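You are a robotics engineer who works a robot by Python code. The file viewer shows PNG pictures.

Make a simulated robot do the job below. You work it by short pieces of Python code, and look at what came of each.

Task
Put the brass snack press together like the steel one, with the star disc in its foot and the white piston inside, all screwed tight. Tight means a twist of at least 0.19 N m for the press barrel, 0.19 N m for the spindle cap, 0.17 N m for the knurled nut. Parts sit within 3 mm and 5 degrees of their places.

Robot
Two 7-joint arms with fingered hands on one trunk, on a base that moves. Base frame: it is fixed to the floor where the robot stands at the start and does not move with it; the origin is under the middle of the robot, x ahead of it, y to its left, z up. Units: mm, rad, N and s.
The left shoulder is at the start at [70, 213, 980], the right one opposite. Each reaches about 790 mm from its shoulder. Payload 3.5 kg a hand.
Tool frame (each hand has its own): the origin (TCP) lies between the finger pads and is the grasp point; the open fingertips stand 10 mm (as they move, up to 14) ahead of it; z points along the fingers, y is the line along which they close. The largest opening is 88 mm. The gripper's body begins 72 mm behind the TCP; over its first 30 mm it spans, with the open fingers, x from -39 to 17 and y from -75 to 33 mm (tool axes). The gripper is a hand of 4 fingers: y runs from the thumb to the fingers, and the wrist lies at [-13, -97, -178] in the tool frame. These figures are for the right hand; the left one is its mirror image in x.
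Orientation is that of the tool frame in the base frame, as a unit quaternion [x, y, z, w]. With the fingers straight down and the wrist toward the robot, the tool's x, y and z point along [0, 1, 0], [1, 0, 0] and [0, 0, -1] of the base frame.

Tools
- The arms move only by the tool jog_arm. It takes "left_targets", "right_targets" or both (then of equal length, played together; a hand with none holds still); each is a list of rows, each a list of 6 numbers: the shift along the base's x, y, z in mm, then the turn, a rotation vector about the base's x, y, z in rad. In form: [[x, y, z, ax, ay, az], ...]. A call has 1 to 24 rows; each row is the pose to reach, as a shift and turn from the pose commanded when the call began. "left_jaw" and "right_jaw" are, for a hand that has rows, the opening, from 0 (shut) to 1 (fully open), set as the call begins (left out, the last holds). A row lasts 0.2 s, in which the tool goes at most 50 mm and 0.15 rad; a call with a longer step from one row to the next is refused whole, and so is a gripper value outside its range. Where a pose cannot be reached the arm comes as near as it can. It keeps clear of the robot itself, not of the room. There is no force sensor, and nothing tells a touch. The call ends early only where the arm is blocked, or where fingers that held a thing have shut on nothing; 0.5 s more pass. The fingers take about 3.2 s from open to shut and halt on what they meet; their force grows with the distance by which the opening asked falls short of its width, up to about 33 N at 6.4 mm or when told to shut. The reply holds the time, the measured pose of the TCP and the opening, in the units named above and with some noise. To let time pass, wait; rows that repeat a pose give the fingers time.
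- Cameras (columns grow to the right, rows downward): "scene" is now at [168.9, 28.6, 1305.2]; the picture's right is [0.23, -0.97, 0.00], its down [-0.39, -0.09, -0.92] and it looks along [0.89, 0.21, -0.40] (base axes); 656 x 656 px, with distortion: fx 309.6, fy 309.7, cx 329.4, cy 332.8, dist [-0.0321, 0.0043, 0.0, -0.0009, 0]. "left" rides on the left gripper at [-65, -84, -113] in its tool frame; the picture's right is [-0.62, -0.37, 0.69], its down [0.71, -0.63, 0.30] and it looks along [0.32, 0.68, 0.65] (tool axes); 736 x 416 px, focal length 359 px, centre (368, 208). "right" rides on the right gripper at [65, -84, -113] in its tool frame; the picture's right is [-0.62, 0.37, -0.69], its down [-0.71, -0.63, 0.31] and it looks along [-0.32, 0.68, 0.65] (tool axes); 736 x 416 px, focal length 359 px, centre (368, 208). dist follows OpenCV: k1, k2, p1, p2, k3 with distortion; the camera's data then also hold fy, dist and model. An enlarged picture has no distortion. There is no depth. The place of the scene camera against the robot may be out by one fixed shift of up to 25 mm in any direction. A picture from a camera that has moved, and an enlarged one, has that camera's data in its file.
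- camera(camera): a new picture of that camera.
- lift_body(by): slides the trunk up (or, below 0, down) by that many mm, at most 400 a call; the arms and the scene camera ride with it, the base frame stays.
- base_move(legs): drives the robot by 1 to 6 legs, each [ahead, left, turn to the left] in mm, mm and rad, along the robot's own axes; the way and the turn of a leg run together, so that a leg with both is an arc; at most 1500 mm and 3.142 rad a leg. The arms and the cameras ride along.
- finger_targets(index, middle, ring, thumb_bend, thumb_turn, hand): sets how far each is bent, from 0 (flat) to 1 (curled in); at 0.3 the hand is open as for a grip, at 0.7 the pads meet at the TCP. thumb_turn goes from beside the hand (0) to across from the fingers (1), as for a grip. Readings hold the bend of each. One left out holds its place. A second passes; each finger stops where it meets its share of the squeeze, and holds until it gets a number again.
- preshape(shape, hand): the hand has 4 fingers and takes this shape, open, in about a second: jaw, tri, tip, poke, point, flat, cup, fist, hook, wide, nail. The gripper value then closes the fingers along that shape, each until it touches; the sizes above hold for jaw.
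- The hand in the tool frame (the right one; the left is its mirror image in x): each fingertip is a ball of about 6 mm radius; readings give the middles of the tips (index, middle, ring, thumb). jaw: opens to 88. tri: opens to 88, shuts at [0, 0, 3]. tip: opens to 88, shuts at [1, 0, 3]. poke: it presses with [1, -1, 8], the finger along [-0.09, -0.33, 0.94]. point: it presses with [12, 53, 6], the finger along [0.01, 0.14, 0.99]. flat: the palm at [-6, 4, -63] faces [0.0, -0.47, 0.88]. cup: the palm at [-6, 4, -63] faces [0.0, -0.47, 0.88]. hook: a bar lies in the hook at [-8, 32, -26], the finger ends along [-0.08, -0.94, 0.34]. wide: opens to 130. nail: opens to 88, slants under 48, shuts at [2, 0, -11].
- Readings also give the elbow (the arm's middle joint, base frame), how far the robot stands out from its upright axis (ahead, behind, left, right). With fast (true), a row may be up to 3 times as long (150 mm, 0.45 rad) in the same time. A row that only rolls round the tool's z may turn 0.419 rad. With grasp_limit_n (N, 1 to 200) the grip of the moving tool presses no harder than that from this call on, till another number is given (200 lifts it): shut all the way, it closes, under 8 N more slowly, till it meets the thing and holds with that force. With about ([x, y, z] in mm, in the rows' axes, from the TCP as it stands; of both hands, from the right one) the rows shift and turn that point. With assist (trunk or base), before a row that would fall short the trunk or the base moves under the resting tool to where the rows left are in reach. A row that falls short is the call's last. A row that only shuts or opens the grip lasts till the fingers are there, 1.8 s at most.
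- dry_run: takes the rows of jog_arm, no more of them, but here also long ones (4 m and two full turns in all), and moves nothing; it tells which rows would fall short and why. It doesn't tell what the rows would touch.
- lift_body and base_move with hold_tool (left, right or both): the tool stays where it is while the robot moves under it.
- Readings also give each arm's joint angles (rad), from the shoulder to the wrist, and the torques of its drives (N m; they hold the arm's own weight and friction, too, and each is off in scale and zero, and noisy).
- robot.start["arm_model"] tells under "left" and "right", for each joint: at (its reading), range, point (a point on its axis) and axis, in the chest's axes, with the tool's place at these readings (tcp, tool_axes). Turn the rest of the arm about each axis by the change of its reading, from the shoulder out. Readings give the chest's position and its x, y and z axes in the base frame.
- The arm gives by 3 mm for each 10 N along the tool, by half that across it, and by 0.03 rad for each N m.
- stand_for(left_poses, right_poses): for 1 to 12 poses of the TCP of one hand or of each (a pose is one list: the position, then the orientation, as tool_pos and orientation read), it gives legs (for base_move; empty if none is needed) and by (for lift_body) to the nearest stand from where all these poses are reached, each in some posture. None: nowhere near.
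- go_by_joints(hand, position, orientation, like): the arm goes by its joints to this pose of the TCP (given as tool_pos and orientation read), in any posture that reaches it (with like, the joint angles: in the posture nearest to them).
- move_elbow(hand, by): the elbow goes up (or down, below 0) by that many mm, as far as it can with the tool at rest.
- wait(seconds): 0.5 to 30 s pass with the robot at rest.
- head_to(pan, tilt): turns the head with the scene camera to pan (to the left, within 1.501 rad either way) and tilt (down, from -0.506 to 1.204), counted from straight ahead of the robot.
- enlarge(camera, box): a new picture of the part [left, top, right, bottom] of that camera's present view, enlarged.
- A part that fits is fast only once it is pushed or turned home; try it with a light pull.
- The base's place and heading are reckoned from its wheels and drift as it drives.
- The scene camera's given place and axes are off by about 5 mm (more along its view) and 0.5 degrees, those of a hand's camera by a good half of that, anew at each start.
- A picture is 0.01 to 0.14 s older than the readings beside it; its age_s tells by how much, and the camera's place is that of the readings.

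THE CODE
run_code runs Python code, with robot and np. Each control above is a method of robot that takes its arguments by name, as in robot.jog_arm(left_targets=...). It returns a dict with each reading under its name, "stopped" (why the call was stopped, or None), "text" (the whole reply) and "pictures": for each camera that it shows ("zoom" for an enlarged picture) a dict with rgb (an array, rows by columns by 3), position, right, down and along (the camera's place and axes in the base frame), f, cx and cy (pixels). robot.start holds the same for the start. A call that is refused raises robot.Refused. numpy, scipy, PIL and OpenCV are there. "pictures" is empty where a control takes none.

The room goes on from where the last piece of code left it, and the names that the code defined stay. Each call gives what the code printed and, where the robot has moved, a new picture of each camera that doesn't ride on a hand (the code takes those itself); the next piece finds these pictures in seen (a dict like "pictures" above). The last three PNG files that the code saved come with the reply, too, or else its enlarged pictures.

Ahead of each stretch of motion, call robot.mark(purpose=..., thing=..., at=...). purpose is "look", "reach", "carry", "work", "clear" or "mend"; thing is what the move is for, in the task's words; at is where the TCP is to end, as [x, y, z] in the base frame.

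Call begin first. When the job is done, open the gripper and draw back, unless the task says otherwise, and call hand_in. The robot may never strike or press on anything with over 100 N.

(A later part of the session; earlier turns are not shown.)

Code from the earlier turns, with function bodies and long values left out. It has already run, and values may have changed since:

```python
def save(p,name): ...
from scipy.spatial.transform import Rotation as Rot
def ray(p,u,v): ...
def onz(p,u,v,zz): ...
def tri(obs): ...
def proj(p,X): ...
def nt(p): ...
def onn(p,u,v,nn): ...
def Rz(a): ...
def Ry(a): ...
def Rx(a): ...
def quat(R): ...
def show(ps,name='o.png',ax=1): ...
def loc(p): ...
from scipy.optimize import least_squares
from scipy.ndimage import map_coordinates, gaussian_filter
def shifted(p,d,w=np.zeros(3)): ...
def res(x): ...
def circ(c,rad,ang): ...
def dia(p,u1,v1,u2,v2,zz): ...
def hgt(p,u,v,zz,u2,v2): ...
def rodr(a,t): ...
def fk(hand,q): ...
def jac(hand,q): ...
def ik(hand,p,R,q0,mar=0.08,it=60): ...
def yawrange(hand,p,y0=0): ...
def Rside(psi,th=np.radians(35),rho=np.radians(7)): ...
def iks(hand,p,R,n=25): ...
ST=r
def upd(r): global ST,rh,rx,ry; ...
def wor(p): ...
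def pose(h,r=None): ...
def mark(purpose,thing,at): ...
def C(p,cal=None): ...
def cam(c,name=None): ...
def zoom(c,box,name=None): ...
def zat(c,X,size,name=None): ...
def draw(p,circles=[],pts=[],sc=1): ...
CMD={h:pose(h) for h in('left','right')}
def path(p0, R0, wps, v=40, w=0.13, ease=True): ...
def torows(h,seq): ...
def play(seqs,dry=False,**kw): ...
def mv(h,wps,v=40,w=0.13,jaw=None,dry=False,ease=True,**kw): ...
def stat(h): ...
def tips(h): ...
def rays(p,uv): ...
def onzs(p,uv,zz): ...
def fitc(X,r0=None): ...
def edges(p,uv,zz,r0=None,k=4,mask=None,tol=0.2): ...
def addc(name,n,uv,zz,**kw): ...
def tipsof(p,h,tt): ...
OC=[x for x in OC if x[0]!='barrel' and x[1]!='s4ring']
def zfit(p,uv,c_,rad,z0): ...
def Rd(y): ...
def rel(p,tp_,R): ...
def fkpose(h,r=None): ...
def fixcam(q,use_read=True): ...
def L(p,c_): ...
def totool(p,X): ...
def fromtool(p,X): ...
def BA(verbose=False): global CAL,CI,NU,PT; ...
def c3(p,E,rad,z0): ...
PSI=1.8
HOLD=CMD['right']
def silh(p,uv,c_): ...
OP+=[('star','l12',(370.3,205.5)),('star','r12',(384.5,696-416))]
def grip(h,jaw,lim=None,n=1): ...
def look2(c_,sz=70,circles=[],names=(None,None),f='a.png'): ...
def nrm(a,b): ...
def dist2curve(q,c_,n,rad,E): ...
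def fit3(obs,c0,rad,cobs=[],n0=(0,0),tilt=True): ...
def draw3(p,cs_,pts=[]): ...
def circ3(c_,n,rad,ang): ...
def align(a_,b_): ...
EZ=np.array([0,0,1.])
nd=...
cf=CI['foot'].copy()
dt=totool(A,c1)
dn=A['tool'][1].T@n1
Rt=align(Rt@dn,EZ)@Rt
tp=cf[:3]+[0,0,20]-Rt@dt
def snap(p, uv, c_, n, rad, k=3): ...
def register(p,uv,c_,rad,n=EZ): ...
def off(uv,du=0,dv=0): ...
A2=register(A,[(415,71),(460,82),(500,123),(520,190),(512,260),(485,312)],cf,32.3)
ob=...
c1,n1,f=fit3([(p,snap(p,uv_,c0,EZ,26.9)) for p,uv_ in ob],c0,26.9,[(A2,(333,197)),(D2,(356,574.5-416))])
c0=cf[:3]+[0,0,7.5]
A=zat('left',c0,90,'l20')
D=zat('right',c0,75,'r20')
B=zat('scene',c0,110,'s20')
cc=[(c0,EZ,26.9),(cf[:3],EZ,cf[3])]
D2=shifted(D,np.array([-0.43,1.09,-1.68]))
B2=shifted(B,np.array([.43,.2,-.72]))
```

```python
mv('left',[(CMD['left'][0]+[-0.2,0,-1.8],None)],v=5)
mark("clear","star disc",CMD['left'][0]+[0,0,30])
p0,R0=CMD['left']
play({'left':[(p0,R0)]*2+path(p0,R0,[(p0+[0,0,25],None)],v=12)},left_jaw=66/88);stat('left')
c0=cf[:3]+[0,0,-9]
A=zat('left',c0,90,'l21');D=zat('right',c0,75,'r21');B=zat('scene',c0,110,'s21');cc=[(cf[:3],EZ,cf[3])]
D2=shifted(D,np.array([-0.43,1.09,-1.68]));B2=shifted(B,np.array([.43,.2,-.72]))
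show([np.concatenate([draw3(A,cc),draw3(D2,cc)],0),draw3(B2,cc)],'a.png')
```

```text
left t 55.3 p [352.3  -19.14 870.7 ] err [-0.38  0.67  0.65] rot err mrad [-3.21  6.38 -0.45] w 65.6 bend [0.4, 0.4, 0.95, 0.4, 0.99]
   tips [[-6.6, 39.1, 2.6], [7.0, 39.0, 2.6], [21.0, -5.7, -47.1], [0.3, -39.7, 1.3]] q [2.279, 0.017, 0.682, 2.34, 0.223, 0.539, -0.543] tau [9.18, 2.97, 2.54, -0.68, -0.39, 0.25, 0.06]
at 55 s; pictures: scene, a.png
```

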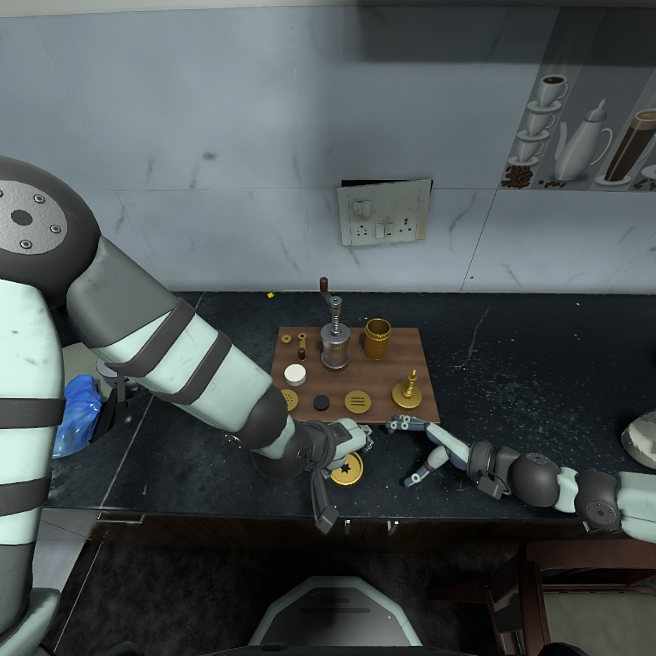

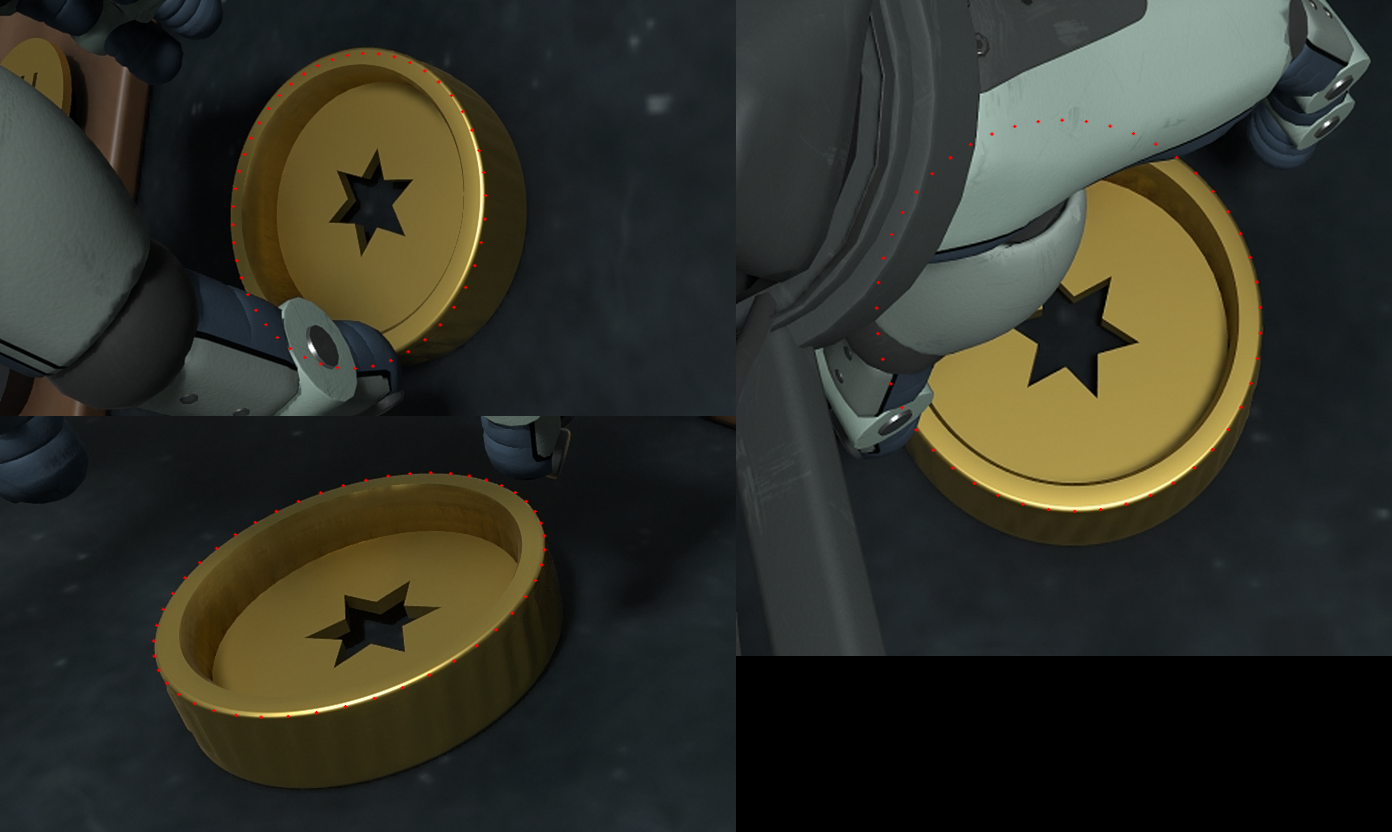

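```python
OP+=[('star2','l21',(371,202.3)),('star2','r21',(373,623.3-416)),('star2','s21',(1076.5-736,335.5))]
ims=[]
addc('foot','l21',[(231,215),(275,92),(365,47),(450,90),(483,190),(445,305)],836,k=2,mask=lambda u,v:v<0.35*(u-240)+280)
addc('foot','r21',off([(154,645),(260,520),(430,473),(545,545),(440,662),(270,716)],0,416),836,k=2,tol=.3)
addc('foot','s21',off([(1185,163),(1250,255),(1258,360),(1180,478),(1075,511),(960,470)],736),836,k=2,mask=lambda u,v:v>-1.05*(u-190)+440)
BA()
cf=CI['foot'].copy();cb=CI['bbot'].copy();ZC=cf[2]-16
print('disc in foot',PT['star2']-cf[:3])
Rh=Rside(PSI,rho=np.radians(8))
hp=np.r_[cf[:2],ZC+15.3]-Rz(PSI)@np.array([0.5,0.3,0])-np.array([-2.3,-1.3,2.0])*0.7
print(hp,HOLD[0])
mark("reach","press barrel",[cb[0],cb[1],913])
sl_=path(*CMD['left'],[([385,-25,925],Rd(-0.8)),([450,-55,955],Rd(-0.55)),([560,-100,952],Rd(-0.22)),([cb[0]-15,cb[1],944],Rd(-0.2),25),([cb[0],cb[1],934],None,12)],v=35)
sr=[CMD['right']]*4+path(*CMD['right'],[(hp+Rz(PSI)@np.array([-25,2,5]),Rh),(hp,None,10)],v=20)
play({'left':sl_,'right':sr},dry=True)
play({'left':sl_,'right':sr},left_jaw=70/88);stat('left');stat('right')
ct=np.r_[cb[:2],916]
A=zat('left',ct,100,'l22');D=zat('right',cf[:3],90,'r22');B=zat('scene',cf[:3],130,'s22');cc=[(cf[:3],EZ,cf[3])];tl=fromtool(A,ST['left_fingertips']);tt=fromtool(D,ST['right_fingertips'])
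print((tt-cf[:3]+[0,0,16])@Rz(PSI))
show([np.concatenate([draw3(A,[(ct,EZ,27)],tl),draw3(D,cc,tt)],0),draw3(B,cc,tt)],'a.png')
```

```text
foot l21 67 [355.91 -20.7  836.  ] 32.58
foot r21 81 [356.67 -18.71 836.  ] 32.7
foot s21 46 [355.24 -19.94 836.  ] 32.33
scene [ -8.76   3.65 -16.51  -0.65 -11.74   2.82] +- [1.06 1.21 1.22 2.07 1.63 1.29]
left [ 1.32  3.37  4.83  3.23 -0.36 -0.85] +- [0.53 0.55 0.87 2.22 2.08 1.49]
right [-0.43  0.06 -1.01  2.35  0.73 -1.94] +- [0.47 0.46 0.77 1.62 1.82 1.81]
holes [486.68  99.94 843.29] [0.7  0.45 0.73]
nut [660.19 114.86 845.19] [1.04 0.49 0.88]
spot [ 869.48 -398.89  871.51] [2.69 1.26 1.67]
sq [667.83  75.92 845.35] [1.05 0.47 0.89]
star [486.46  28.5  843.5 ] [0.64 0.41 0.69]
star2 [354.65 -20.74 826.7 ] [0.57 0.5  0.75]
steel [ 599.25   -5.14 1016.57] [0.96 0.45 0.76]
bbot [ 627.15 -100.58  831.82   26.68] [1.13 0.46 0.9  0.45]
foot [355.27 -20.32 836.68  32.35] [0.54 0.47 0.67 0.13]
pist [552.64  83.95 850.59  23.31] [1.73 0.64 2.12 0.19]
ring [ 780.96 -327.09  836.31   32.44] [1.15 0.62 1.01 0.17]
slit [483.4  -49.99 843.72  26.9 ] [0.8  0.47 1.15 0.14]
star [486.62  28.68 843.5   26.86] [0.64 0.41 0.67 0.08]
disc in foot [-0.61 -0.42 -9.99]
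[357.28 -19.83 834.58] [358.  -20.  834.2]
every row is in reach
left fingertips at the last pose, as now bent (base frame): [[1134.0, 620.0, 931.0], [1129.0, 633.0, 931.0], [1082.0, 631.0, 981.0], [1058.0, 599.0, 932.0]]
right fingertips at the last pose, as now bent (base frame): [[856.0, 577.0, 848.0], [858.0, 570.0, 834.0], [889.0, 572.0, 831.0], [788.0, 507.0, 829.0]]
left t 58.3 p [ 627.47 -100.48  932.9 ] err [ 0.33  0.09 -1.1 ] rot err mrad [ 4.72  4.21 -2.59] w 68.9 bend [0.38, 0.38, 0.95, 0.38, 0.99]
   tips [[-9.0, 40.6, 3.0], [8.0, 41.2, 2.8], [21.0, -5.7, -47.1], [0.0, -41.5, 2.0]] q [2.014, -0.379, 0.632, 0.935, 0.607, -0.309, -0.154] tau [13.1, 4.22, 1.55, -5.46, -0.31, 0.49, 0.05]
right t 58.3 p [354.51 -19.58 836.  ] err [-2.78  0.25  1.42] rot err mrad [ 5.71 -0.25 -1.15] w 84.7 bend [0.26, 0.32, 0.12, 0.33, 0.97]
   tips [[6.6, 54.8, -0.3], [-9.0, 48.3, 2.8], [-25.6, 71.0, -9.4], [0.5, -45.6, 2.4]] q [1.286, 0.937, 0.86, 2.241, -0.487, 0.297, -1.131] tau [7.88, 0.14, 3.07, 3.75, -1.33, -0.48, 0.1]
[[  4.28 -53.1   28.39]
 [ -2.03 -48.72  13.02]
 [-21.53 -72.11   9.56]
 [  3.16  45.38   7.76]]
at 58 s; pictures: scene, a.png
```

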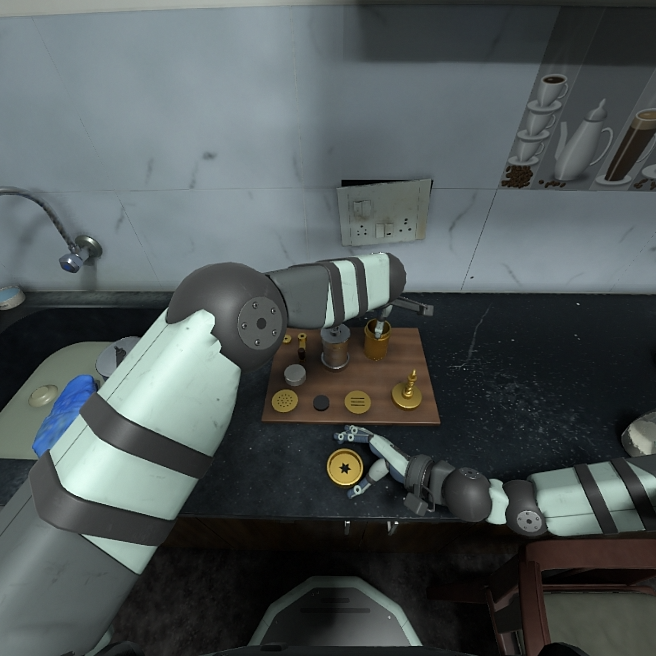

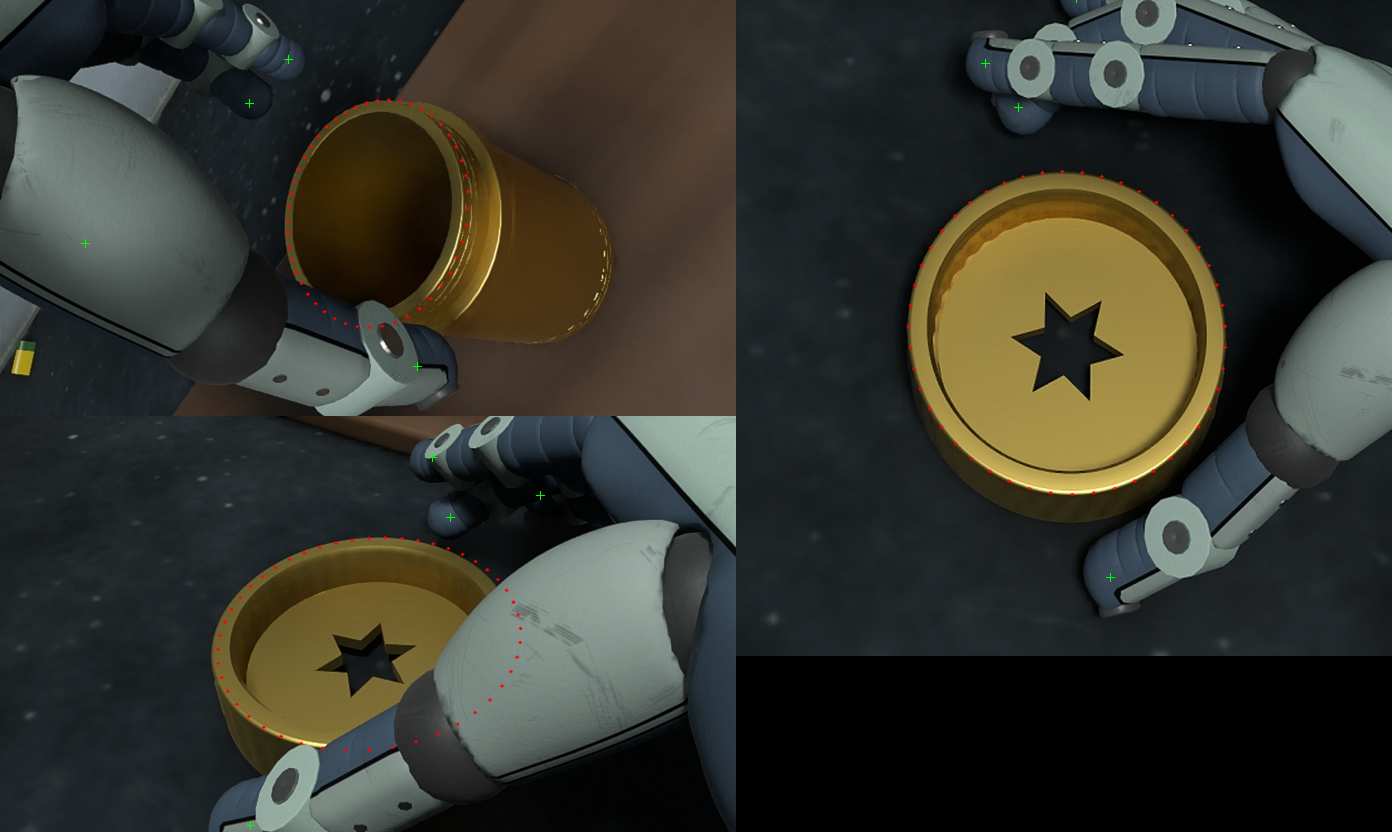

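```python
ims=[]
addc('btop','l22',[(292,220),(320,148),(380,111),(430,138),(450,200),(435,265),(405,298)],916,k=2,mask=lambda u,v:v<0.3*(u-290)+270)
addc('btop','s11barrel',[(234,203),(350,119),(486,210),(368,296)],916,k=3)
ct=c3(A,OC[-2][2],24.05,916);print(ct,totool(A,ct))
mark("reach","brass foot ring",CMD['right'][0])
upd(robot.finger_targets(hand='right',middle=0.52,thumb_bend=0.52));stat('right')
d=ct+[0,0,-2.8]-A['tool'][0];print(d)
mark("reach","press barrel",CMD['left'][0]+d)
mv('left',[(CMD['left'][0]+d,None)],v=8,jaw=60/88,grasp_limit_n=15);stat('left')
grip('left',46/88,15);stat('left');stat('right')
A=zat('left',ct+[0,0,-20],110,'l23');D=zat('right',ct+[0,0,-40],120,'r23');B=zat('scene',cf[:3],130,'s23');tl=fromtool(A,ST['left_fingertips']);tt=fromtool(D,ST['right_fingertips'])
print((tt-cf[:3]+[0,0,16])@Rz(PSI));print(tl-ct);zat('right',cf[:3],90,'r23f')
show([np.concatenate([draw3(A,[(ct,EZ,27)],tl),draw3(D,[(ct,EZ,27),(cb[:3],EZ,27)],tl)],0),draw3(B,cc,tt)],'a.png')
```

```text
btop l22 71 [627.93 -99.85 916.  ] 24.07
btop s11barrel 88 [ 627.9  -100.62  916.  ] 23.94
[627.84 -99.88 916.12] [ 0.71  0.61 16.93]
right t 59.3 p [356.03 -19.59 835.1 ] err [-1.25  0.24  0.52] rot err mrad [ 9.18 -5.52  2.22] w 78.9 bend [0.26, 0.47, 0.12, 0.37, 0.96]
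   tips [[6.6, 54.8, -0.3], [-10.3, 31.0, 4.0], [-25.6, 71.0, -9.4], [3.5, -40.2, 1.9]] q [1.286, 0.937, 0.86, 2.239, -0.49, 0.295, -1.134] tau [7.2, 1.01, 2.15, 4.07, -0.78, -0.34, 0.09]
[  0.67   0.64 -19.73]
left t 60.7 p [627.89 -98.5  912.7 ] err [ 0.07  1.44 -1.57] rot err mrad [ 5.51  2.37 -2.59] w 61.3 bend [0.43, 0.43, 0.95, 0.42, 0.99]
   tips [[-6.7, 36.1, 3.7], [7.3, 36.1, 2.8], [21.1, -6.2, -45.8], [-0.3, -37.1, 2.8]] q [1.969, -0.384, 0.613, 0.925, 0.593, -0.278, -0.15] tau [13.32, 3.39, 1.59, -5.19, -0.22, 0.42, 0.02]
left t 61.8 p [627.99 -99.27 914.5 ] err [0.18 0.66 0.23] rot err mrad [ 5.51  2.37 -2.59] w 48.4 bend [0.48, 0.49, 0.97, 0.48, 1.0]
   tips [[-6.8, 29.7, 2.3], [6.8, 30.3, 3.7], [20.9, -6.2, -49.6], [-0.1, -31.8, 2.6]] q [1.97, -0.384, 0.613, 0.927, 0.593, -0.278, -0.15] tau [12.33, 3.43, 1.48, -6.38, -0.25, 0.57, -0.01]
right t 61.8 p [355.65 -19.82 834.8 ] err [-1.63  0.01  0.22] rot err mrad [10.21 -4.84 -2.52] w 78.7 bend [0.26, 0.47, 0.12, 0.37, 0.96]
   tips [[6.6, 54.8, -0.3], [-9.0, 30.6, 3.8], [-25.6, 71.0, -9.4], [3.5, -40.2, 1.9]] q [1.286, 0.937, 0.86, 2.239, -0.489, 0.295, -1.133] tau [8.04, 0.24, 2.76, 3.95, -0.87, -0.4, 0.15]
[[  3.61 -53.75  27.85]
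 [ -1.82 -32.     9.32]
 [-22.19 -72.83   9.07]
 [  3.86  39.69  10.29]]
[[ 28.05 -12.78  -3.75]
 [ 31.38   0.42  -5.09]
 [ -1.39  21.31  48.4 ]
 [-30.83   6.18  -3.8 ]]
at 62 s; pictures: scene, a.png
```

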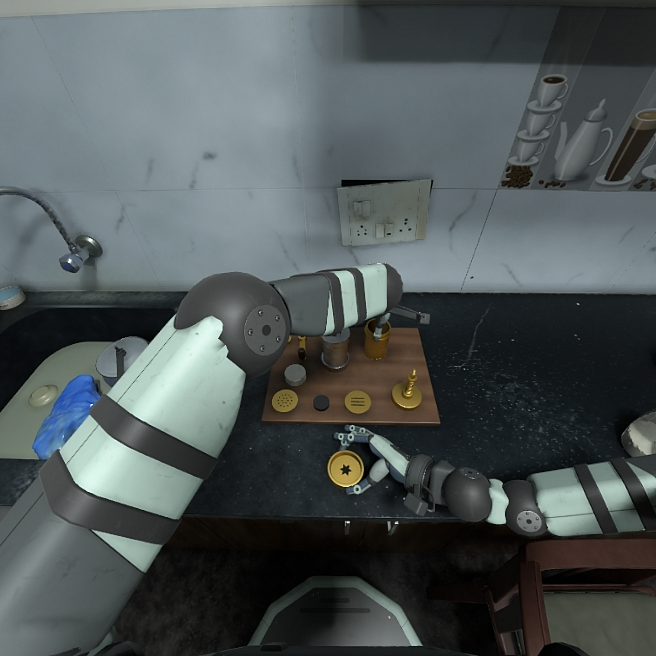

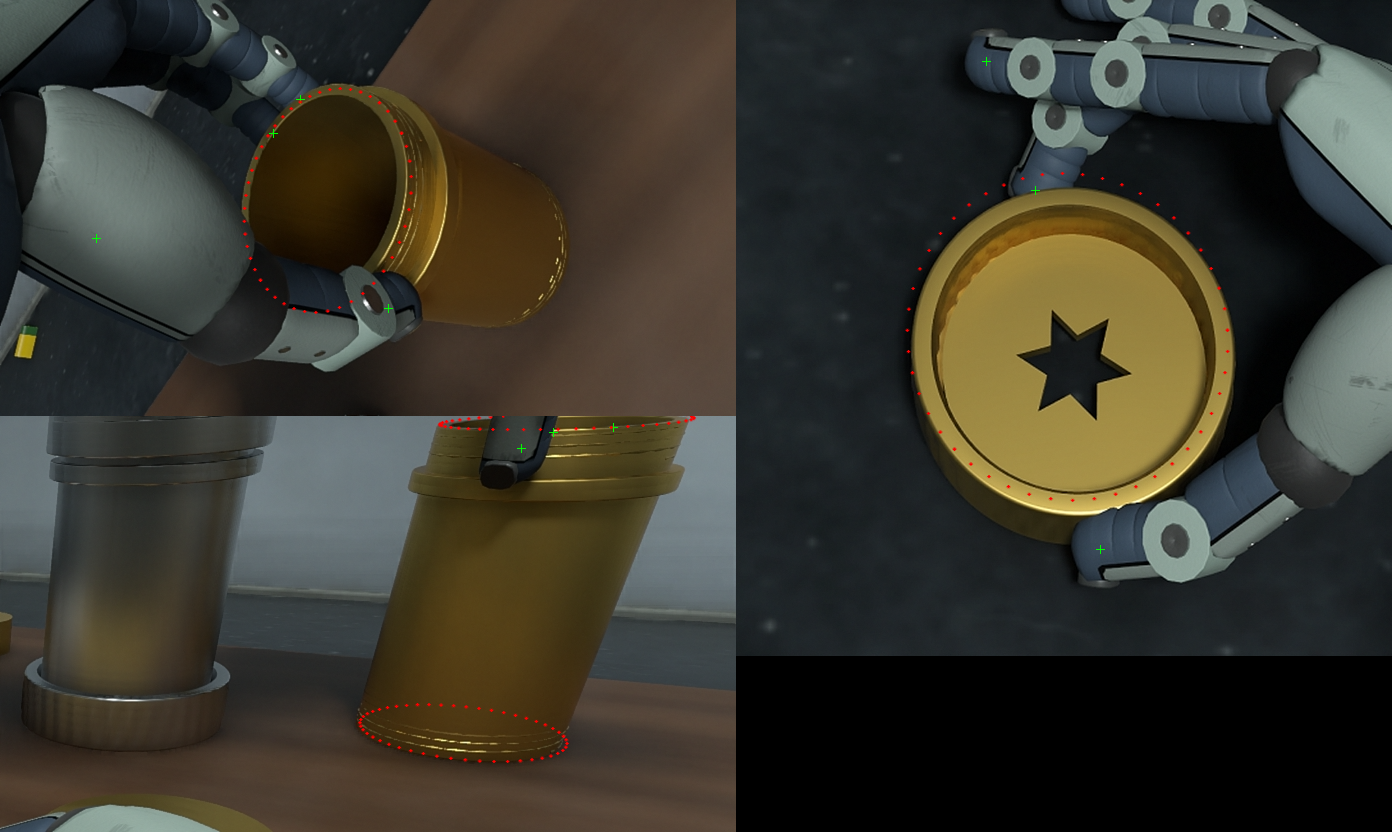

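```python
def auto(p,c_,n,rad,a0=0,a1=360,m=24,k=3,mask=None):
    uv_=proj(C(p),circ3(np.array(c_[:3]),n,rad,np.radians(np.linspace(a0,a1,m))));Hh,W=p['rgb'].shape[:2]
    uv_=np.array([x for x in uv_ if 5<x[0]<W-5 and 5<x[1]<Hh-5 and (mask is None or mask(*x))]);return snap(p,uv_,c_,n,rad,k)
E,c_,rad=edges(B,off([(911,352),(1072,187),(1235,352),(1075,515)],736),cf[2],k=3);print(c_,rad,len(E))
cf2,nf,f=fit3([(B,E)],c_,32.35);print(cf2,nf)
cf=np.r_[c_,32.35]
ct1=fit3([(A,snap(A,[(249,205),(275,135),(335,95),(378,120),(396,180),(385,235),(365,262)],ct,EZ,24.05))],ct,24.05,tilt=False)[0];bt=totool(A,ct1);print(bt)
tp=np.r_[cf[:2],cf[2]+85+12]-Rd(-0.6)@bt
mark("carry","press barrel",tp-[0,0,20])
p0=CMD['left'][0]
wps=[(p0+[0,0,12],None,8),(p0+[-25,0,45],None,25),([550,-98,978],Rd(-0.25)),([440,-45,988],Rd(-0.5)),(np.r_[tp[:2]+[12,3],975],Rd(-0.6)),(np.r_[tp[:2],955],None,20),(tp,None,12)]
mv('left',wps,dry=True)
mv('left',wps,v=30);stat('left');stat('right')
def look3(c0,sz=(100,90,120),tag=None):
    return [zat(c_,c0,s__,tag and c_[0]+tag) for c_,s__ in zip(('left','right','scene'),sz)]
A,D,B=look3(cf[:3]+[0,0,40],(130,130,160),'24');c0=fromtool(A,bt);print(c0-cf[:3]);cc=[(cf[:3],EZ,cf[3]),(c0,EZ,27),(c0-[0,0,85],EZ,27)]
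show([np.concatenate([draw3(A,cc),draw3(D,cc)],0),draw3(B,cc)],'a.png')
```

```text
[352.33 -21.17 836.68] 32.260381688333574 59
[352.4  -21.18 836.59] [0.01 0.   1.  ]
[-0.14  1.14 -1.59]
every row is in reach
left fingertips at the last pose, as now bent (base frame): [[849.0, 527.0, 929.0], [849.0, 541.0, 929.0], [814.0, 556.0, 981.0], [787.0, 536.0, 929.0]]
left t 65.5 p [351.14 -20.07 931.1 ] err [-0.33  0.34 -1.  ] rot err mrad [1.14 4.32 2.4 ] w 47.7 bend [0.49, 0.49, 1.0, 0.48, 1.0]
   tips [[-6.7, 29.4, 2.2], [8.4, 28.3, 4.4], [20.9, -3.8, -54.8], [0.7, -31.1, 3.1]] q [2.489, 0.017, 0.906, 2.398, 0.552, 0.372, 0.037] tau [8.65, 4.62, 2.75, -3.24, -0.08, 0.73, 0.01]
right t 65.5 p [355.51 -19.85 834.9 ] err [-1.77 -0.03  0.32] rot err mrad [ 8.3  -3.87 -1.1 ] w 77.9 bend [0.26, 0.47, 0.12, 0.52, 0.95]
   tips [[6.6, 54.8, -0.3], [-9.0, 30.6, 3.8], [-25.6, 71.0, -9.4], [5.3, -38.5, 2.8]] q [1.286, 0.939, 0.86, 2.238, -0.489, 0.293, -1.131] tau [7.75, 0.55, 2.99, 3.49, -1.1, -0.2, 0.14]
[ 0.61  0.68 96.82]
at 66 s; pictures: scene, a.png
```

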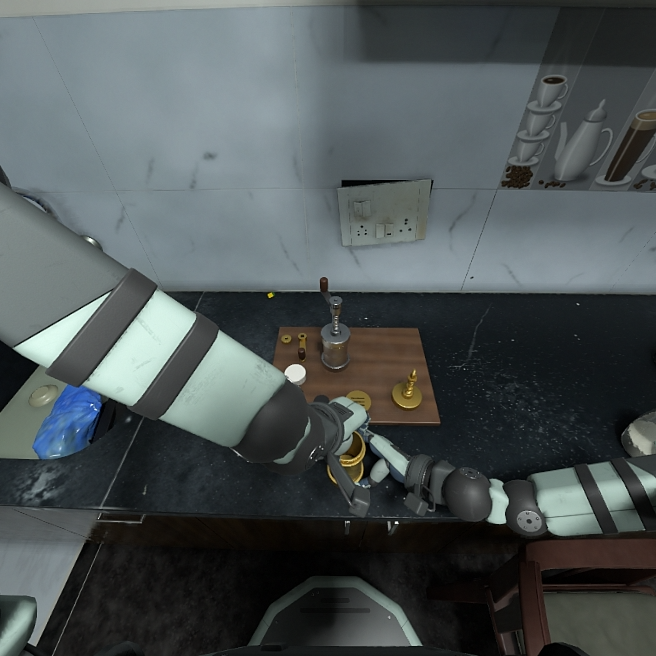

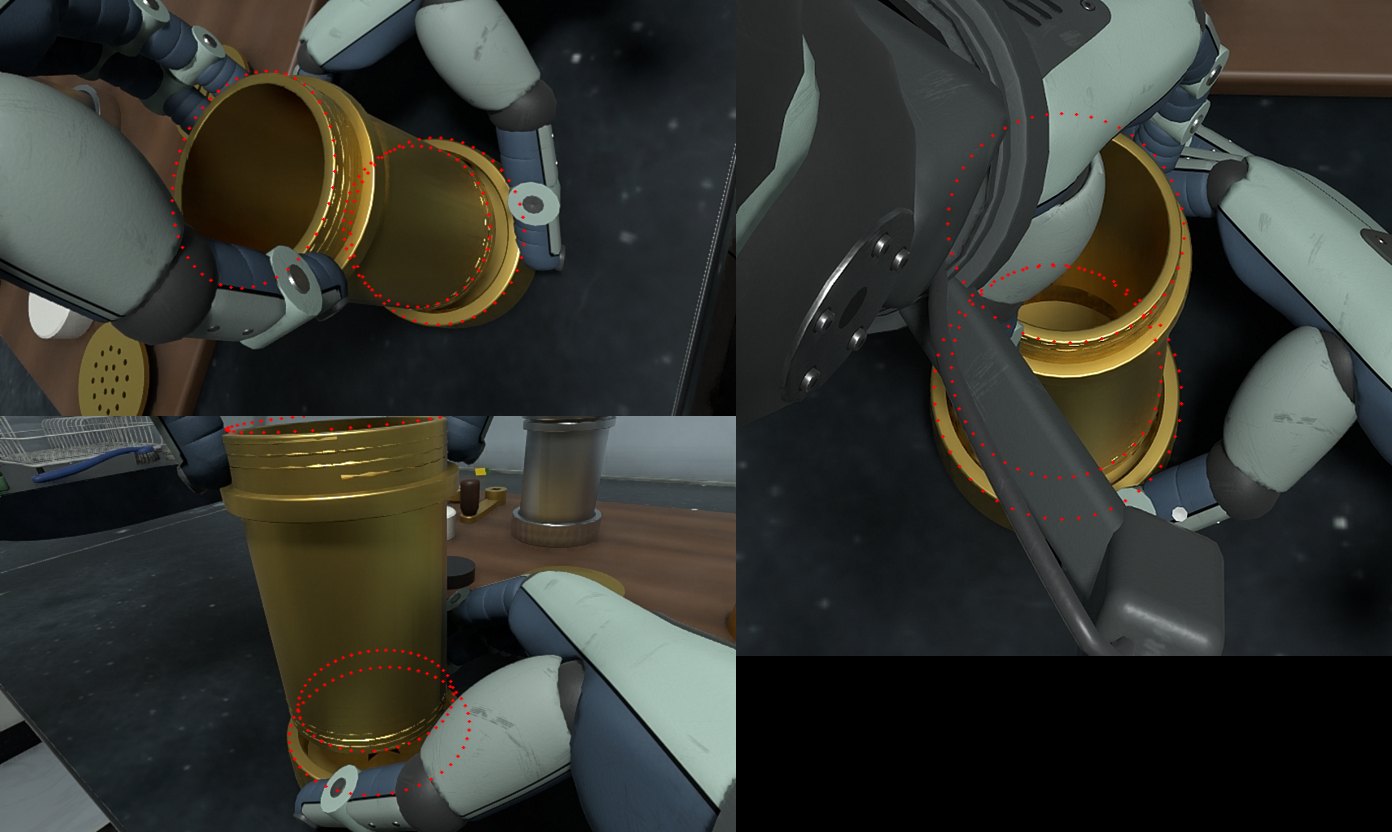

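```python
A1,D1,B1=look3(cf[:3]+[0,0,5],(80,70,90),'24b')
A0=zat('left',c0,75,'l24t');D0=zat('right',c0-[0,0,10],60,'r24t');B0=zat('scene',c0,90,'s24t')
show([np.concatenate([A1['rgb'],D1['rgb']],0),B1],'a.png');show([np.concatenate([A0['rgb'],D0['rgb']],0),B0],'b.png')
```

```text
at 66 s; pictures: a.png, b.png
```

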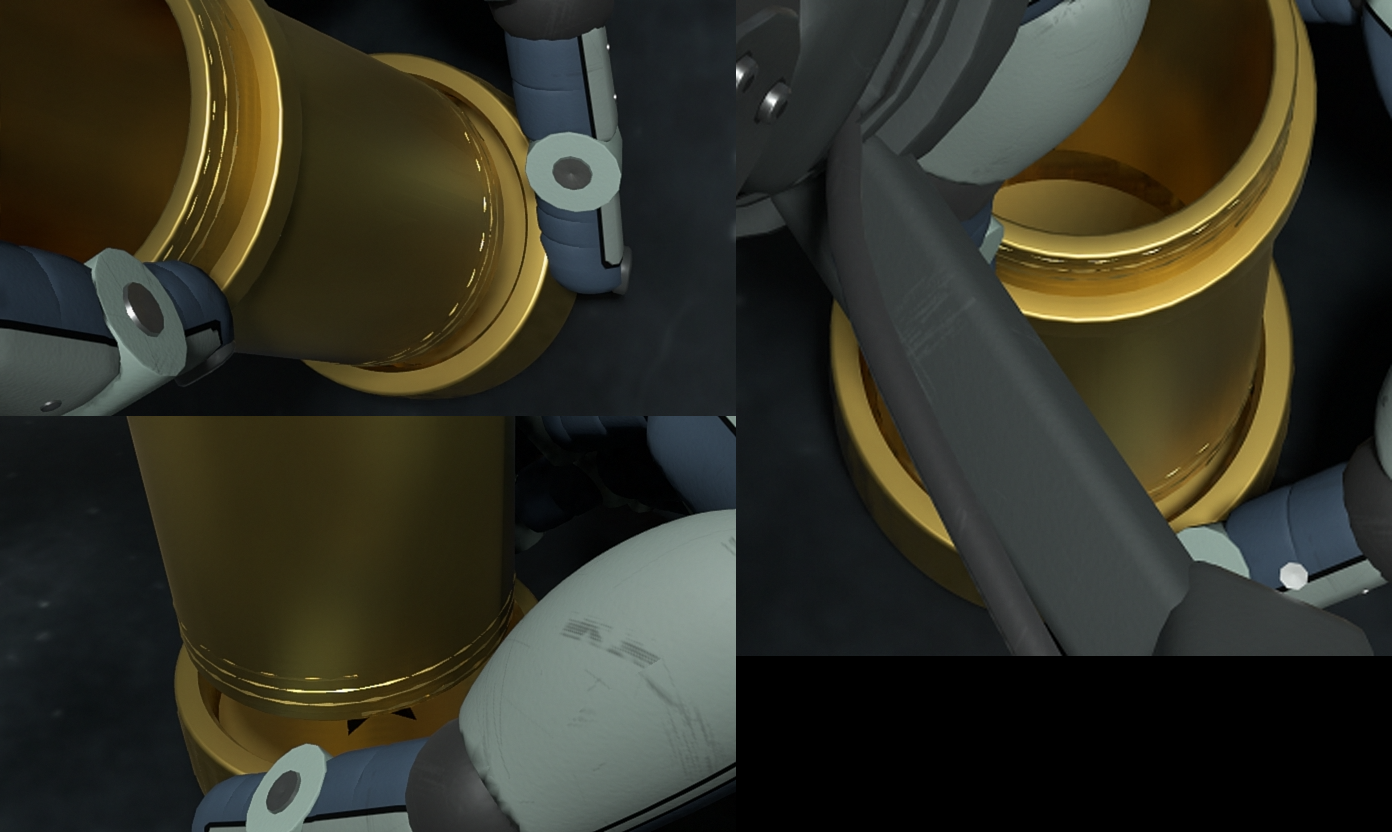

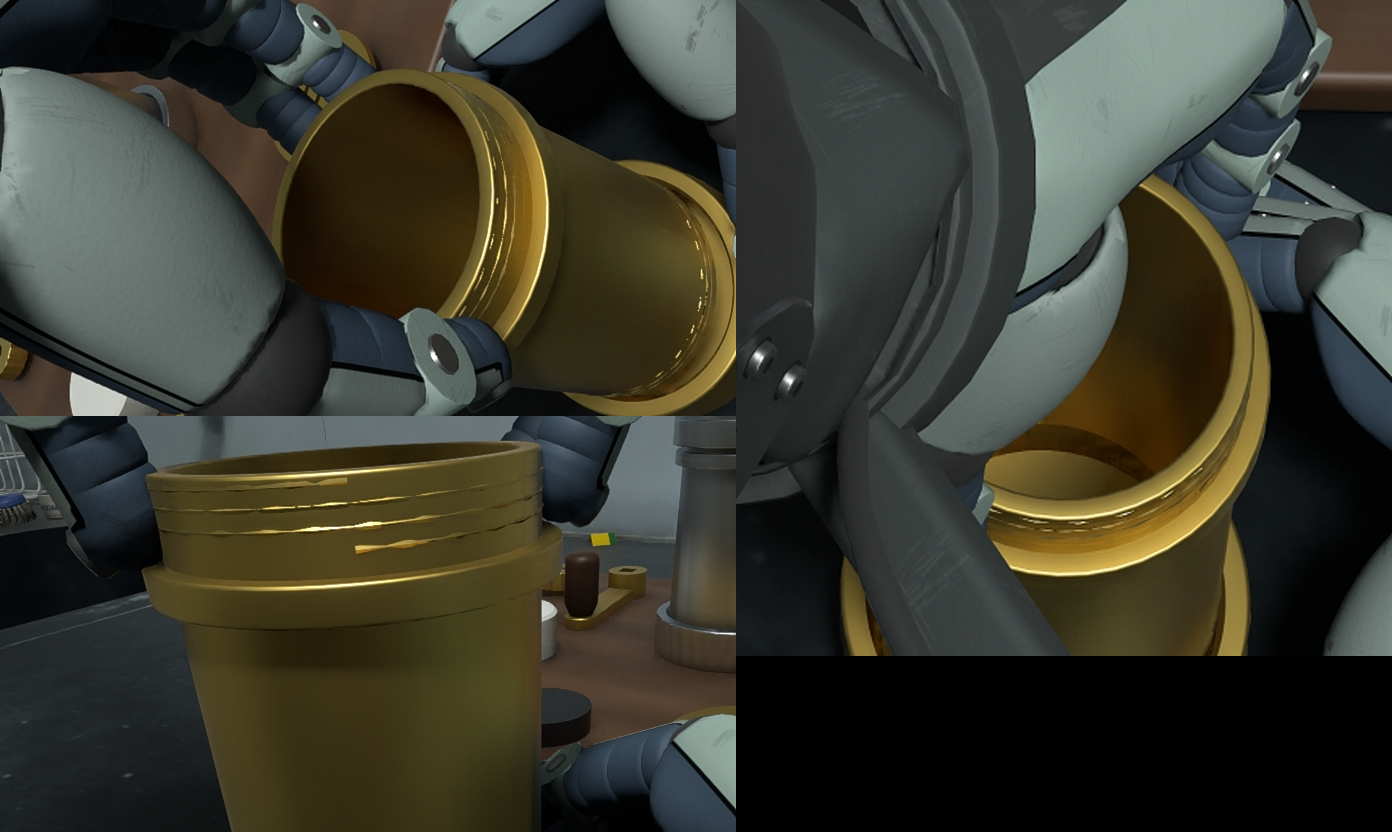

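```python
def rigfit(objs,obs,sn=2,verbose=True):
    # objs: name -> (centre, normal, sigmas[5]); obs: (kind,name,dz,rad,picture,uv)
    names=list(objs);cams=['left','right','scene'];O=[]
    for kind,nm,dz,rad,p,uv_ in obs:
        c_,n_,_=objs[nm]
        O.append((kind,nm,dz,rad,C(p),snap(p,uv_,np.array(c_[:3])+np.array(n_)*dz,n_,rad,sn) if kind=='c' and sn else np.array(uv_,float)))
    x0=np.concatenate([np.r_[objs[k][0][:3],np.array(objs[k][1][:2])/objs[k][1][2]] for k in names]+[np.zeros(9)]);sg=np.concatenate([objs[k][2] for k in names]+[[.9]*6+[.4]*3])
    def f(x,rep=False):
        out=[(x-x0)/sg]
        for kind,nm,dz,rad,q,E in O:
            i=names.index(nm)*5;j=len(names)*5+3*cams.index(q['cam']);n_=nrm(*x[i+3:i+5]);c_=x[i:i+3]+n_*dz;q=dict(q,position=q['position']+x[j:j+3])
            if kind=='c': e_=dist2curve(q,c_,n_,rad,E)
            elif kind=='s':
                m=np.cross(rays(q,E),n_);m/=np.linalg.norm(m,axis=1)[:,None];e_=np.abs(m@(c_-q['position']))-rad
            else: e_=np.cross(rays(q,E)[0],c_-q['position'])
            if rep:print(kind,nm,dz,q['cam'],round(np.sqrt((e_**2).mean()),2),end='; ')
            out.append(e_/0.2)
        return np.concatenate(out)
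    o_=least_squares(f,x0,loss='soft_l1',x_scale='jac');x=o_.x;cov=np.linalg.inv(o_.jac.T@o_.jac)
    if verbose:f(x,True);print();print('cam shifts',x[-9:])
    R_={}
    for i,k in enumerate(names):
        R_[k]=(x[5*i:5*i+3],nrm(*x[5*i+3:5*i+5]));print(k,R_[k][0],'tilt mrad',x[5*i+3:5*i+5]*1000,'+-',np.sqrt(np.diag(cov))[5*i:5*i+5]*[1,1,1,1e3,1e3])
    R_['shift']=dict(zip(cams,x[-9:].reshape(3,3)));return R_
R_=rigfit({'foot':(cf,EZ,[3,3,.4,.005,.005]),'bar':(c0,EZ,[5,5,5,.1,.1])},[
('c','foot',0,32.3,A1,[(385,54),(440,63),(490,96),(518,128),(540,280),(505,342),(450,385),(390,396),(330,380)]),
('c','foot',0,32.3,D1,off([(180,655),(175,690),(190,730),(225,760),(535,600)],0,416)),
('c','foot',0,32.3,B1,off([(834,315),(835,390),(870,470),(935,532),(1280,280),(1293,360),(1270,450),(1222,510)],736)),
('c','bar',0,24.05,A0,[(282,230),(300,160),(345,102),(400,82),(450,108),(476,170),(474,240),(450,295)]),
('c','bar',0,24.05,B0,off([(1150,194),(1205,255),(1232,335),(1215,420),(1160,474),(1080,499),(1000,490)],736)),
('c','bar',0,26.9,D0,off([(200,460),(300,450),(400,443),(480,441)],0,416)),
('s','bar',0,26.9,D0,off([(187,650),(208,740),(230,825),(541,620),(541,720),(541,820)],0,416)),
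('s','bar',0,26.9,D1,off([(130,425),(150,510),(170,590),(514,430),(514,550)],0,416)),
('s','bar',0,26.9,A1,[(280,12),(360,51),(250,352),(295,358)]),
('s','bar',0,26.9,B1,off([(1268,270),(1263,330)],736)),
('c','bar',-85,26.9,D1,off([(215,688),(260,712),(320,719),(400,706),(460,680)],0,416)),
('c','bar',-85,26.9,A1,[(490,155),(503,210),(492,275),(460,330)]),
('c','bar',-85,24.05,B1,off([(1060,150),(1110,155),(1160,184),(1180,202)],736)),
])
cT,nB=R_['bar'];print('bottom-foot',cT-85*nB-R_['foot'][0])
```

```text
c foot 0 left 0.17; c foot 0 right 0.41; c foot 0 scene 0.3; c bar 0 left 0.09; c bar 0 scene 0.2; c bar 0 right 0.44; s bar 0 right 0.17; s bar 0 right 0.19; s bar 0 left 0.11; s bar 0 scene 0.23; c bar -85 right 0.23; c bar -85 left 0.33; c bar -85 scene 0.11; 
cam shifts [-0.13  0.02  0.09  0.14 -0.82 -0.25 -0.01  0.1  -0.02]
foot [353.02 -20.33 836.73] tilt mrad [3.49 0.71] +- [0.38 0.37 0.35 6.41 4.78]
bar [352.   -19.96 933.78] tilt mrad [19.43  4.79] +- [0.39 0.38 0.42 1.48 2.07]
bottom-foot [-2.68 -0.04 12.07]
at 66 s; pictures: none, as the robot has not moved
```

```python
LOG=[ST]
def upd(r):
    global ST
    ST=r;LOG.append(r);return r
def wrench(h,r1,r0):
    J=jac(h,np.array(r1[h+'_joint angles']));J[:3]/=1000;dt_=np.array(r1[h+'_joint torques'])-np.array(r0[h+'_joint torques'])
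    w=1/np.array([.5,.4,.3,.35,.12,.1,.04]);A_=np.vstack([J.T*w[:,None],np.diag([.05,.05,.05,4,4,.5])])
    return np.linalg.lstsq(A_,np.r_[dt_*w,np.zeros(6)],rcond=None)[0]
cf=np.r_[R_['foot'][0],32.35];bt=totool(A,cT-R_['shift']['left']);bn=A['tool'][1].T@nB
free0=ST
Rc=align(nB,EZ)@CMD['left'][1];p0=CMD['left'][0]+np.r_[cf[:2]-cT[:2],0]
mv('left',[(p0+[0,0,-7],Rc,4),(p0+[0,0,-15],None,3)],ease=False);stat('left');print(wrench('left',ST,free0))
A,D,B=look3(cf[:3]+[0,0,35],(120,120,140),'25');c0=np.r_[cf[:2],cf[2]+82];cc=[(cf[:3],EZ,cf[3]),(c0,EZ,27)]
SH=R_['shift']
def sh(p):return shifted(p,SH[p['cam']]) if p['cam']!='left' else p
def show3(A,D,B,cc=[],f='a.png',pts=[]):show([np.concatenate([draw3(sh(A),cc,pts),draw3(sh(D),cc,pts)],0),draw3(sh(B),cc,pts)],f)
show3(A,D,B,cc)
```

```text
left t 67.0 p [352.75 -21.07 916.9 ] err [ 0.25 -0.29 -0.2 ] rot err mrad [-0.74 -0.16  5.22] w 47.6 bend [0.49, 0.49, 1.0, 0.48, 1.0]
   tips [[-6.7, 29.4, 2.2], [7.6, 29.0, 2.3], [20.9, -3.8, -54.8], [0.7, -31.1, 3.1]] q [2.447, -0.031, 0.885, 2.398, 0.56, 0.45, 0.056] tau [8.59, 4.07, 2.94, -2.98, -0.35, 1.14, 0.01]
[-0.12 -1.14 -1.83 -0.22 -0.31 -0.05]
at 67 s; pictures: scene, a.png
```

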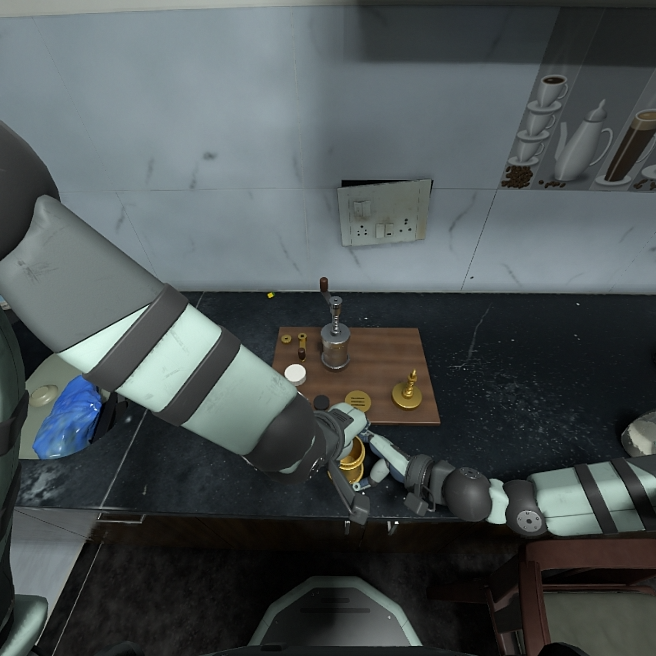

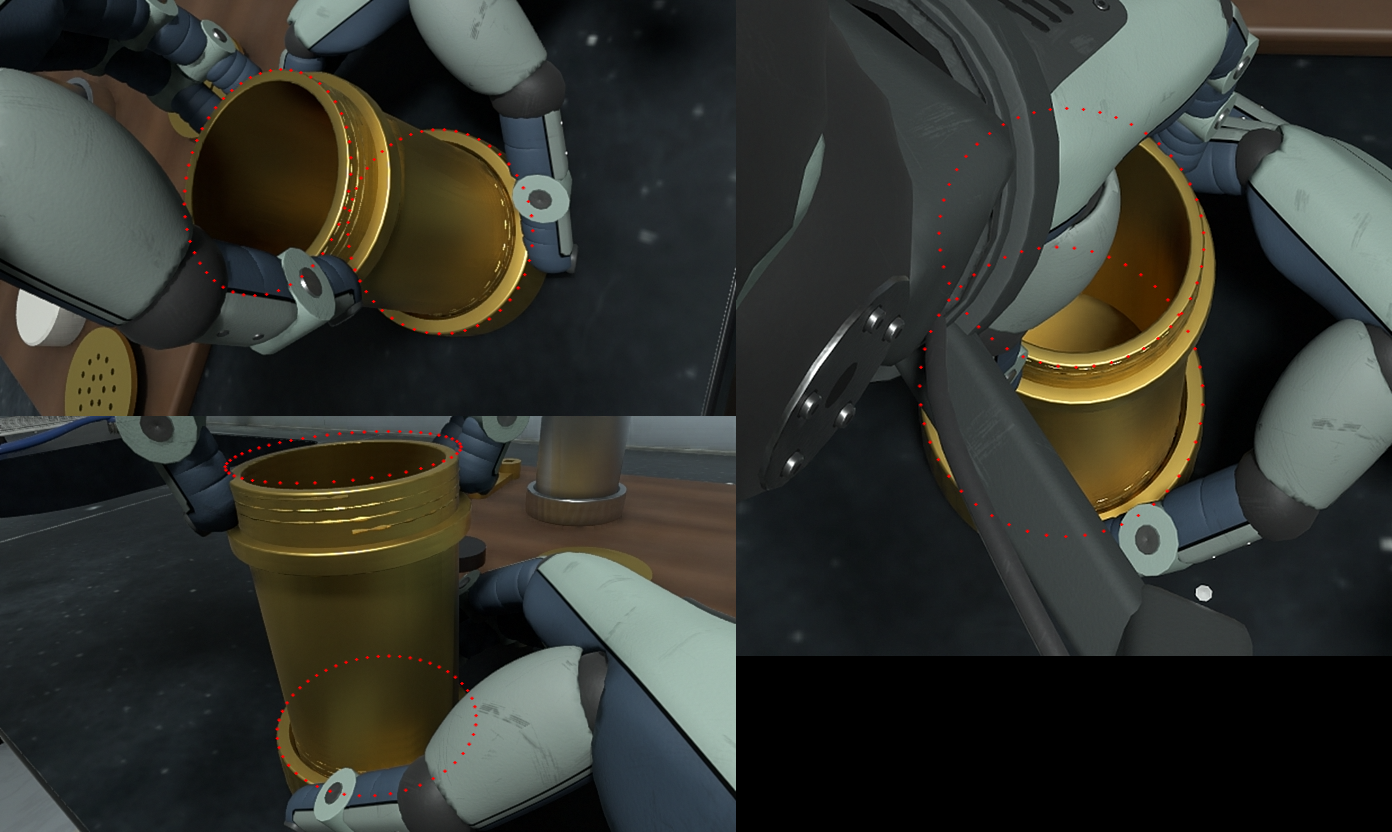

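```python
print(D['position']-D0['position'],(D['along']-D0['along'])*1e3,B['position']-B0['position'])
FRZ={'right':shifted(D0,SH['right'])}
def sh(p):
    if p['cam'] in FRZ: return dict(p,**{k:FRZ[p['cam']][k] for k in('position','right','down','along')})
    return p
free1=ST;ims=[]
def side(c0,cc,sz=50):
    D=zat('right',c0,sz);return draw3(sh(D),cc)
ims.append(side(c0-[0,0,8],[(c0,EZ,27)]))
mv('left',[(CMD['left'][0]+[0,0,-5],None,2.5)],ease=False);stat('left');print(wrench('left',ST,free0))
ims.append(side(c0-[0,0,8],[(c0-[0,0,5],EZ,27)]))
show(ims,'a.png')
```

```text
[ 0.14 -0.13 -0.03] [-1.95  1.36 -1.11] [ 0.08 -0.05  0.  ]
left t 67.6 p [352.64 -21.24 915.7 ] err [ 0.15 -0.46  3.6 ] rot err mrad [-4.63 -0.97  2.35] w 47.6 bend [0.49, 0.5, 1.0, 0.48, 1.0]
   tips [[-6.7, 29.4, 2.2], [7.5, 28.9, 3.1], [20.9, -3.8, -54.8], [-0.2, -32.3, 2.6]] q [2.442, -0.037, 0.881, 2.393, 0.56, 0.459, 0.056] tau [6.54, 3.56, 2.25, -2.15, -0.5, 0.26, -0.03]
[-0.12 -1.11 -7.02 -0.15 -0.01 -0.12]
at 68 s; pictures: scene, a.png
```

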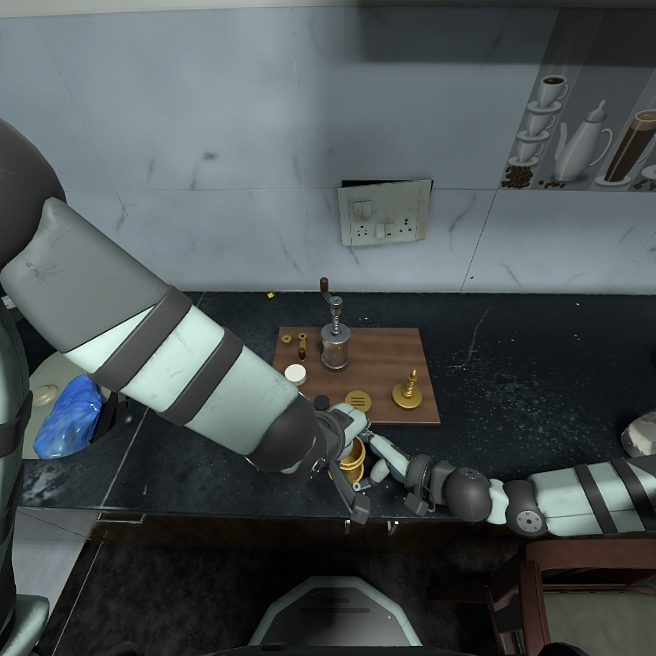

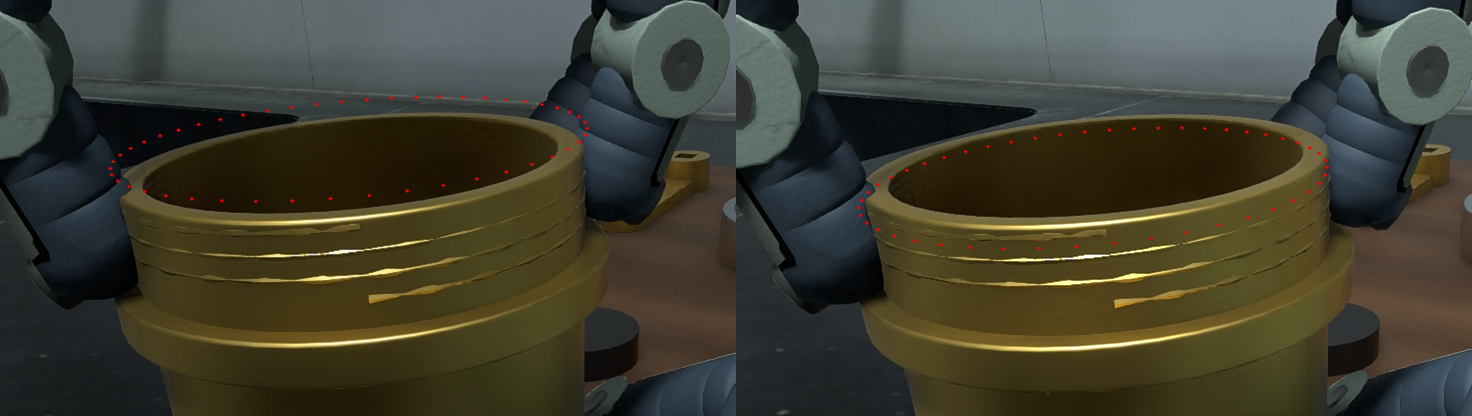

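```python
def yawof(R):return float(np.arctan2(R[1,1],R[0,1]))
def turnseq(p0,R0,ax,ang,dz=0,w=0.145):
    n=int(np.ceil(abs(ang)/w));st=np.r_[.5,np.ones(n-1),.5] if n>=3 else np.ones(n);ts=np.cumsum(st)/st.sum();a_=np.r_[ax[:2],p0[2]]
    return [(a_+Rz(ang*t)@(p0-a_)+[0,0,dz*t],Rz(ang*t)@R0) for t in ts]
def rim(p,z0,ax,rad=26.9):
    # height of the barrel's far top edge against the background
    q=sh(p);E=auto(q,np.r_[ax[:2],z0],EZ,rad,-5,85,12,k=12);return zfit(q,E,ax,rad,z0)
BOXT=[230,35,470,170];BOXF=[255,270,375,360]
def views(tag=None):
    return [zoom('right',BOXT),zoom('right',BOXF)]
V0=views()
AX=(CMD['left'][0]+CMD['left'][1]@bt)[:2];print(AX,cf)
mark("work","press barrel",CMD['left'][0])
seq=turnseq(*CMD['left'],AX,-2.4,0)
play({'left':seq},dry=True)
r0=ST
play({'left':seq});stat('left');stat('right');print(wrench('right',ST,r0))
V1=views();print(rim(V0[0],916,cf),rim(V1[0],915.5,cf))
show([np.concatenate([v['rgb'] for v in V],1) for V in(V0,V1)],'a.png',0)
```

```text
[352.51 -21.05] [353.02 -20.33 836.73  32.35]
every row is in reach
left fingertips at the last pose, as now bent (base frame): [[794.0, 522.0, 909.0], [803.0, 511.0, 909.0], [837.0, 523.0, 967.0], [845.0, 556.0, 909.0]]
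left t 71.7 p [353.25 -21.03 914.5 ] err [0.55 0.2  2.4 ] rot err mrad [-3.67  9.06 -4.28] w 47.1 bend [0.48, 0.49, 1.0, 0.48, 1.0]
   tips [[-6.6, 30.7, 3.1], [7.5, 28.9, 3.1], [20.9, -3.8, -54.8], [-0.5, -30.6, 3.5]] q [2.213, -0.126, 0.606, 1.625, -0.079, -1.166, -2.356] tau [10.73, 2.58, 2.54, -4.25, -0.55, 0.43, -0.17]
right t 71.7 p [355.65 -20.76 836.5 ] err [-1.63 -0.94  1.92] rot err mrad [ 8.69 -2.62 -3.38] w 77.7 bend [0.26, 0.47, 0.12, 0.53, 0.96]
   tips [[6.6, 54.8, -0.3], [-10.6, 32.1, 3.9], [-25.6, 71.0, -9.4], [3.9, -39.0, 2.8]] q [1.285, 0.937, 0.86, 2.238, -0.49, 0.293, -1.134] tau [8.42, 0.58, 2.92, 4.53, -0.91, -0.62, 0.17]
[-1.89 -3.42  2.34 -0.25  0.15  0.22]
915.6553777446562 915.1077503395383
at 72 s; pictures: scene, a.png
```

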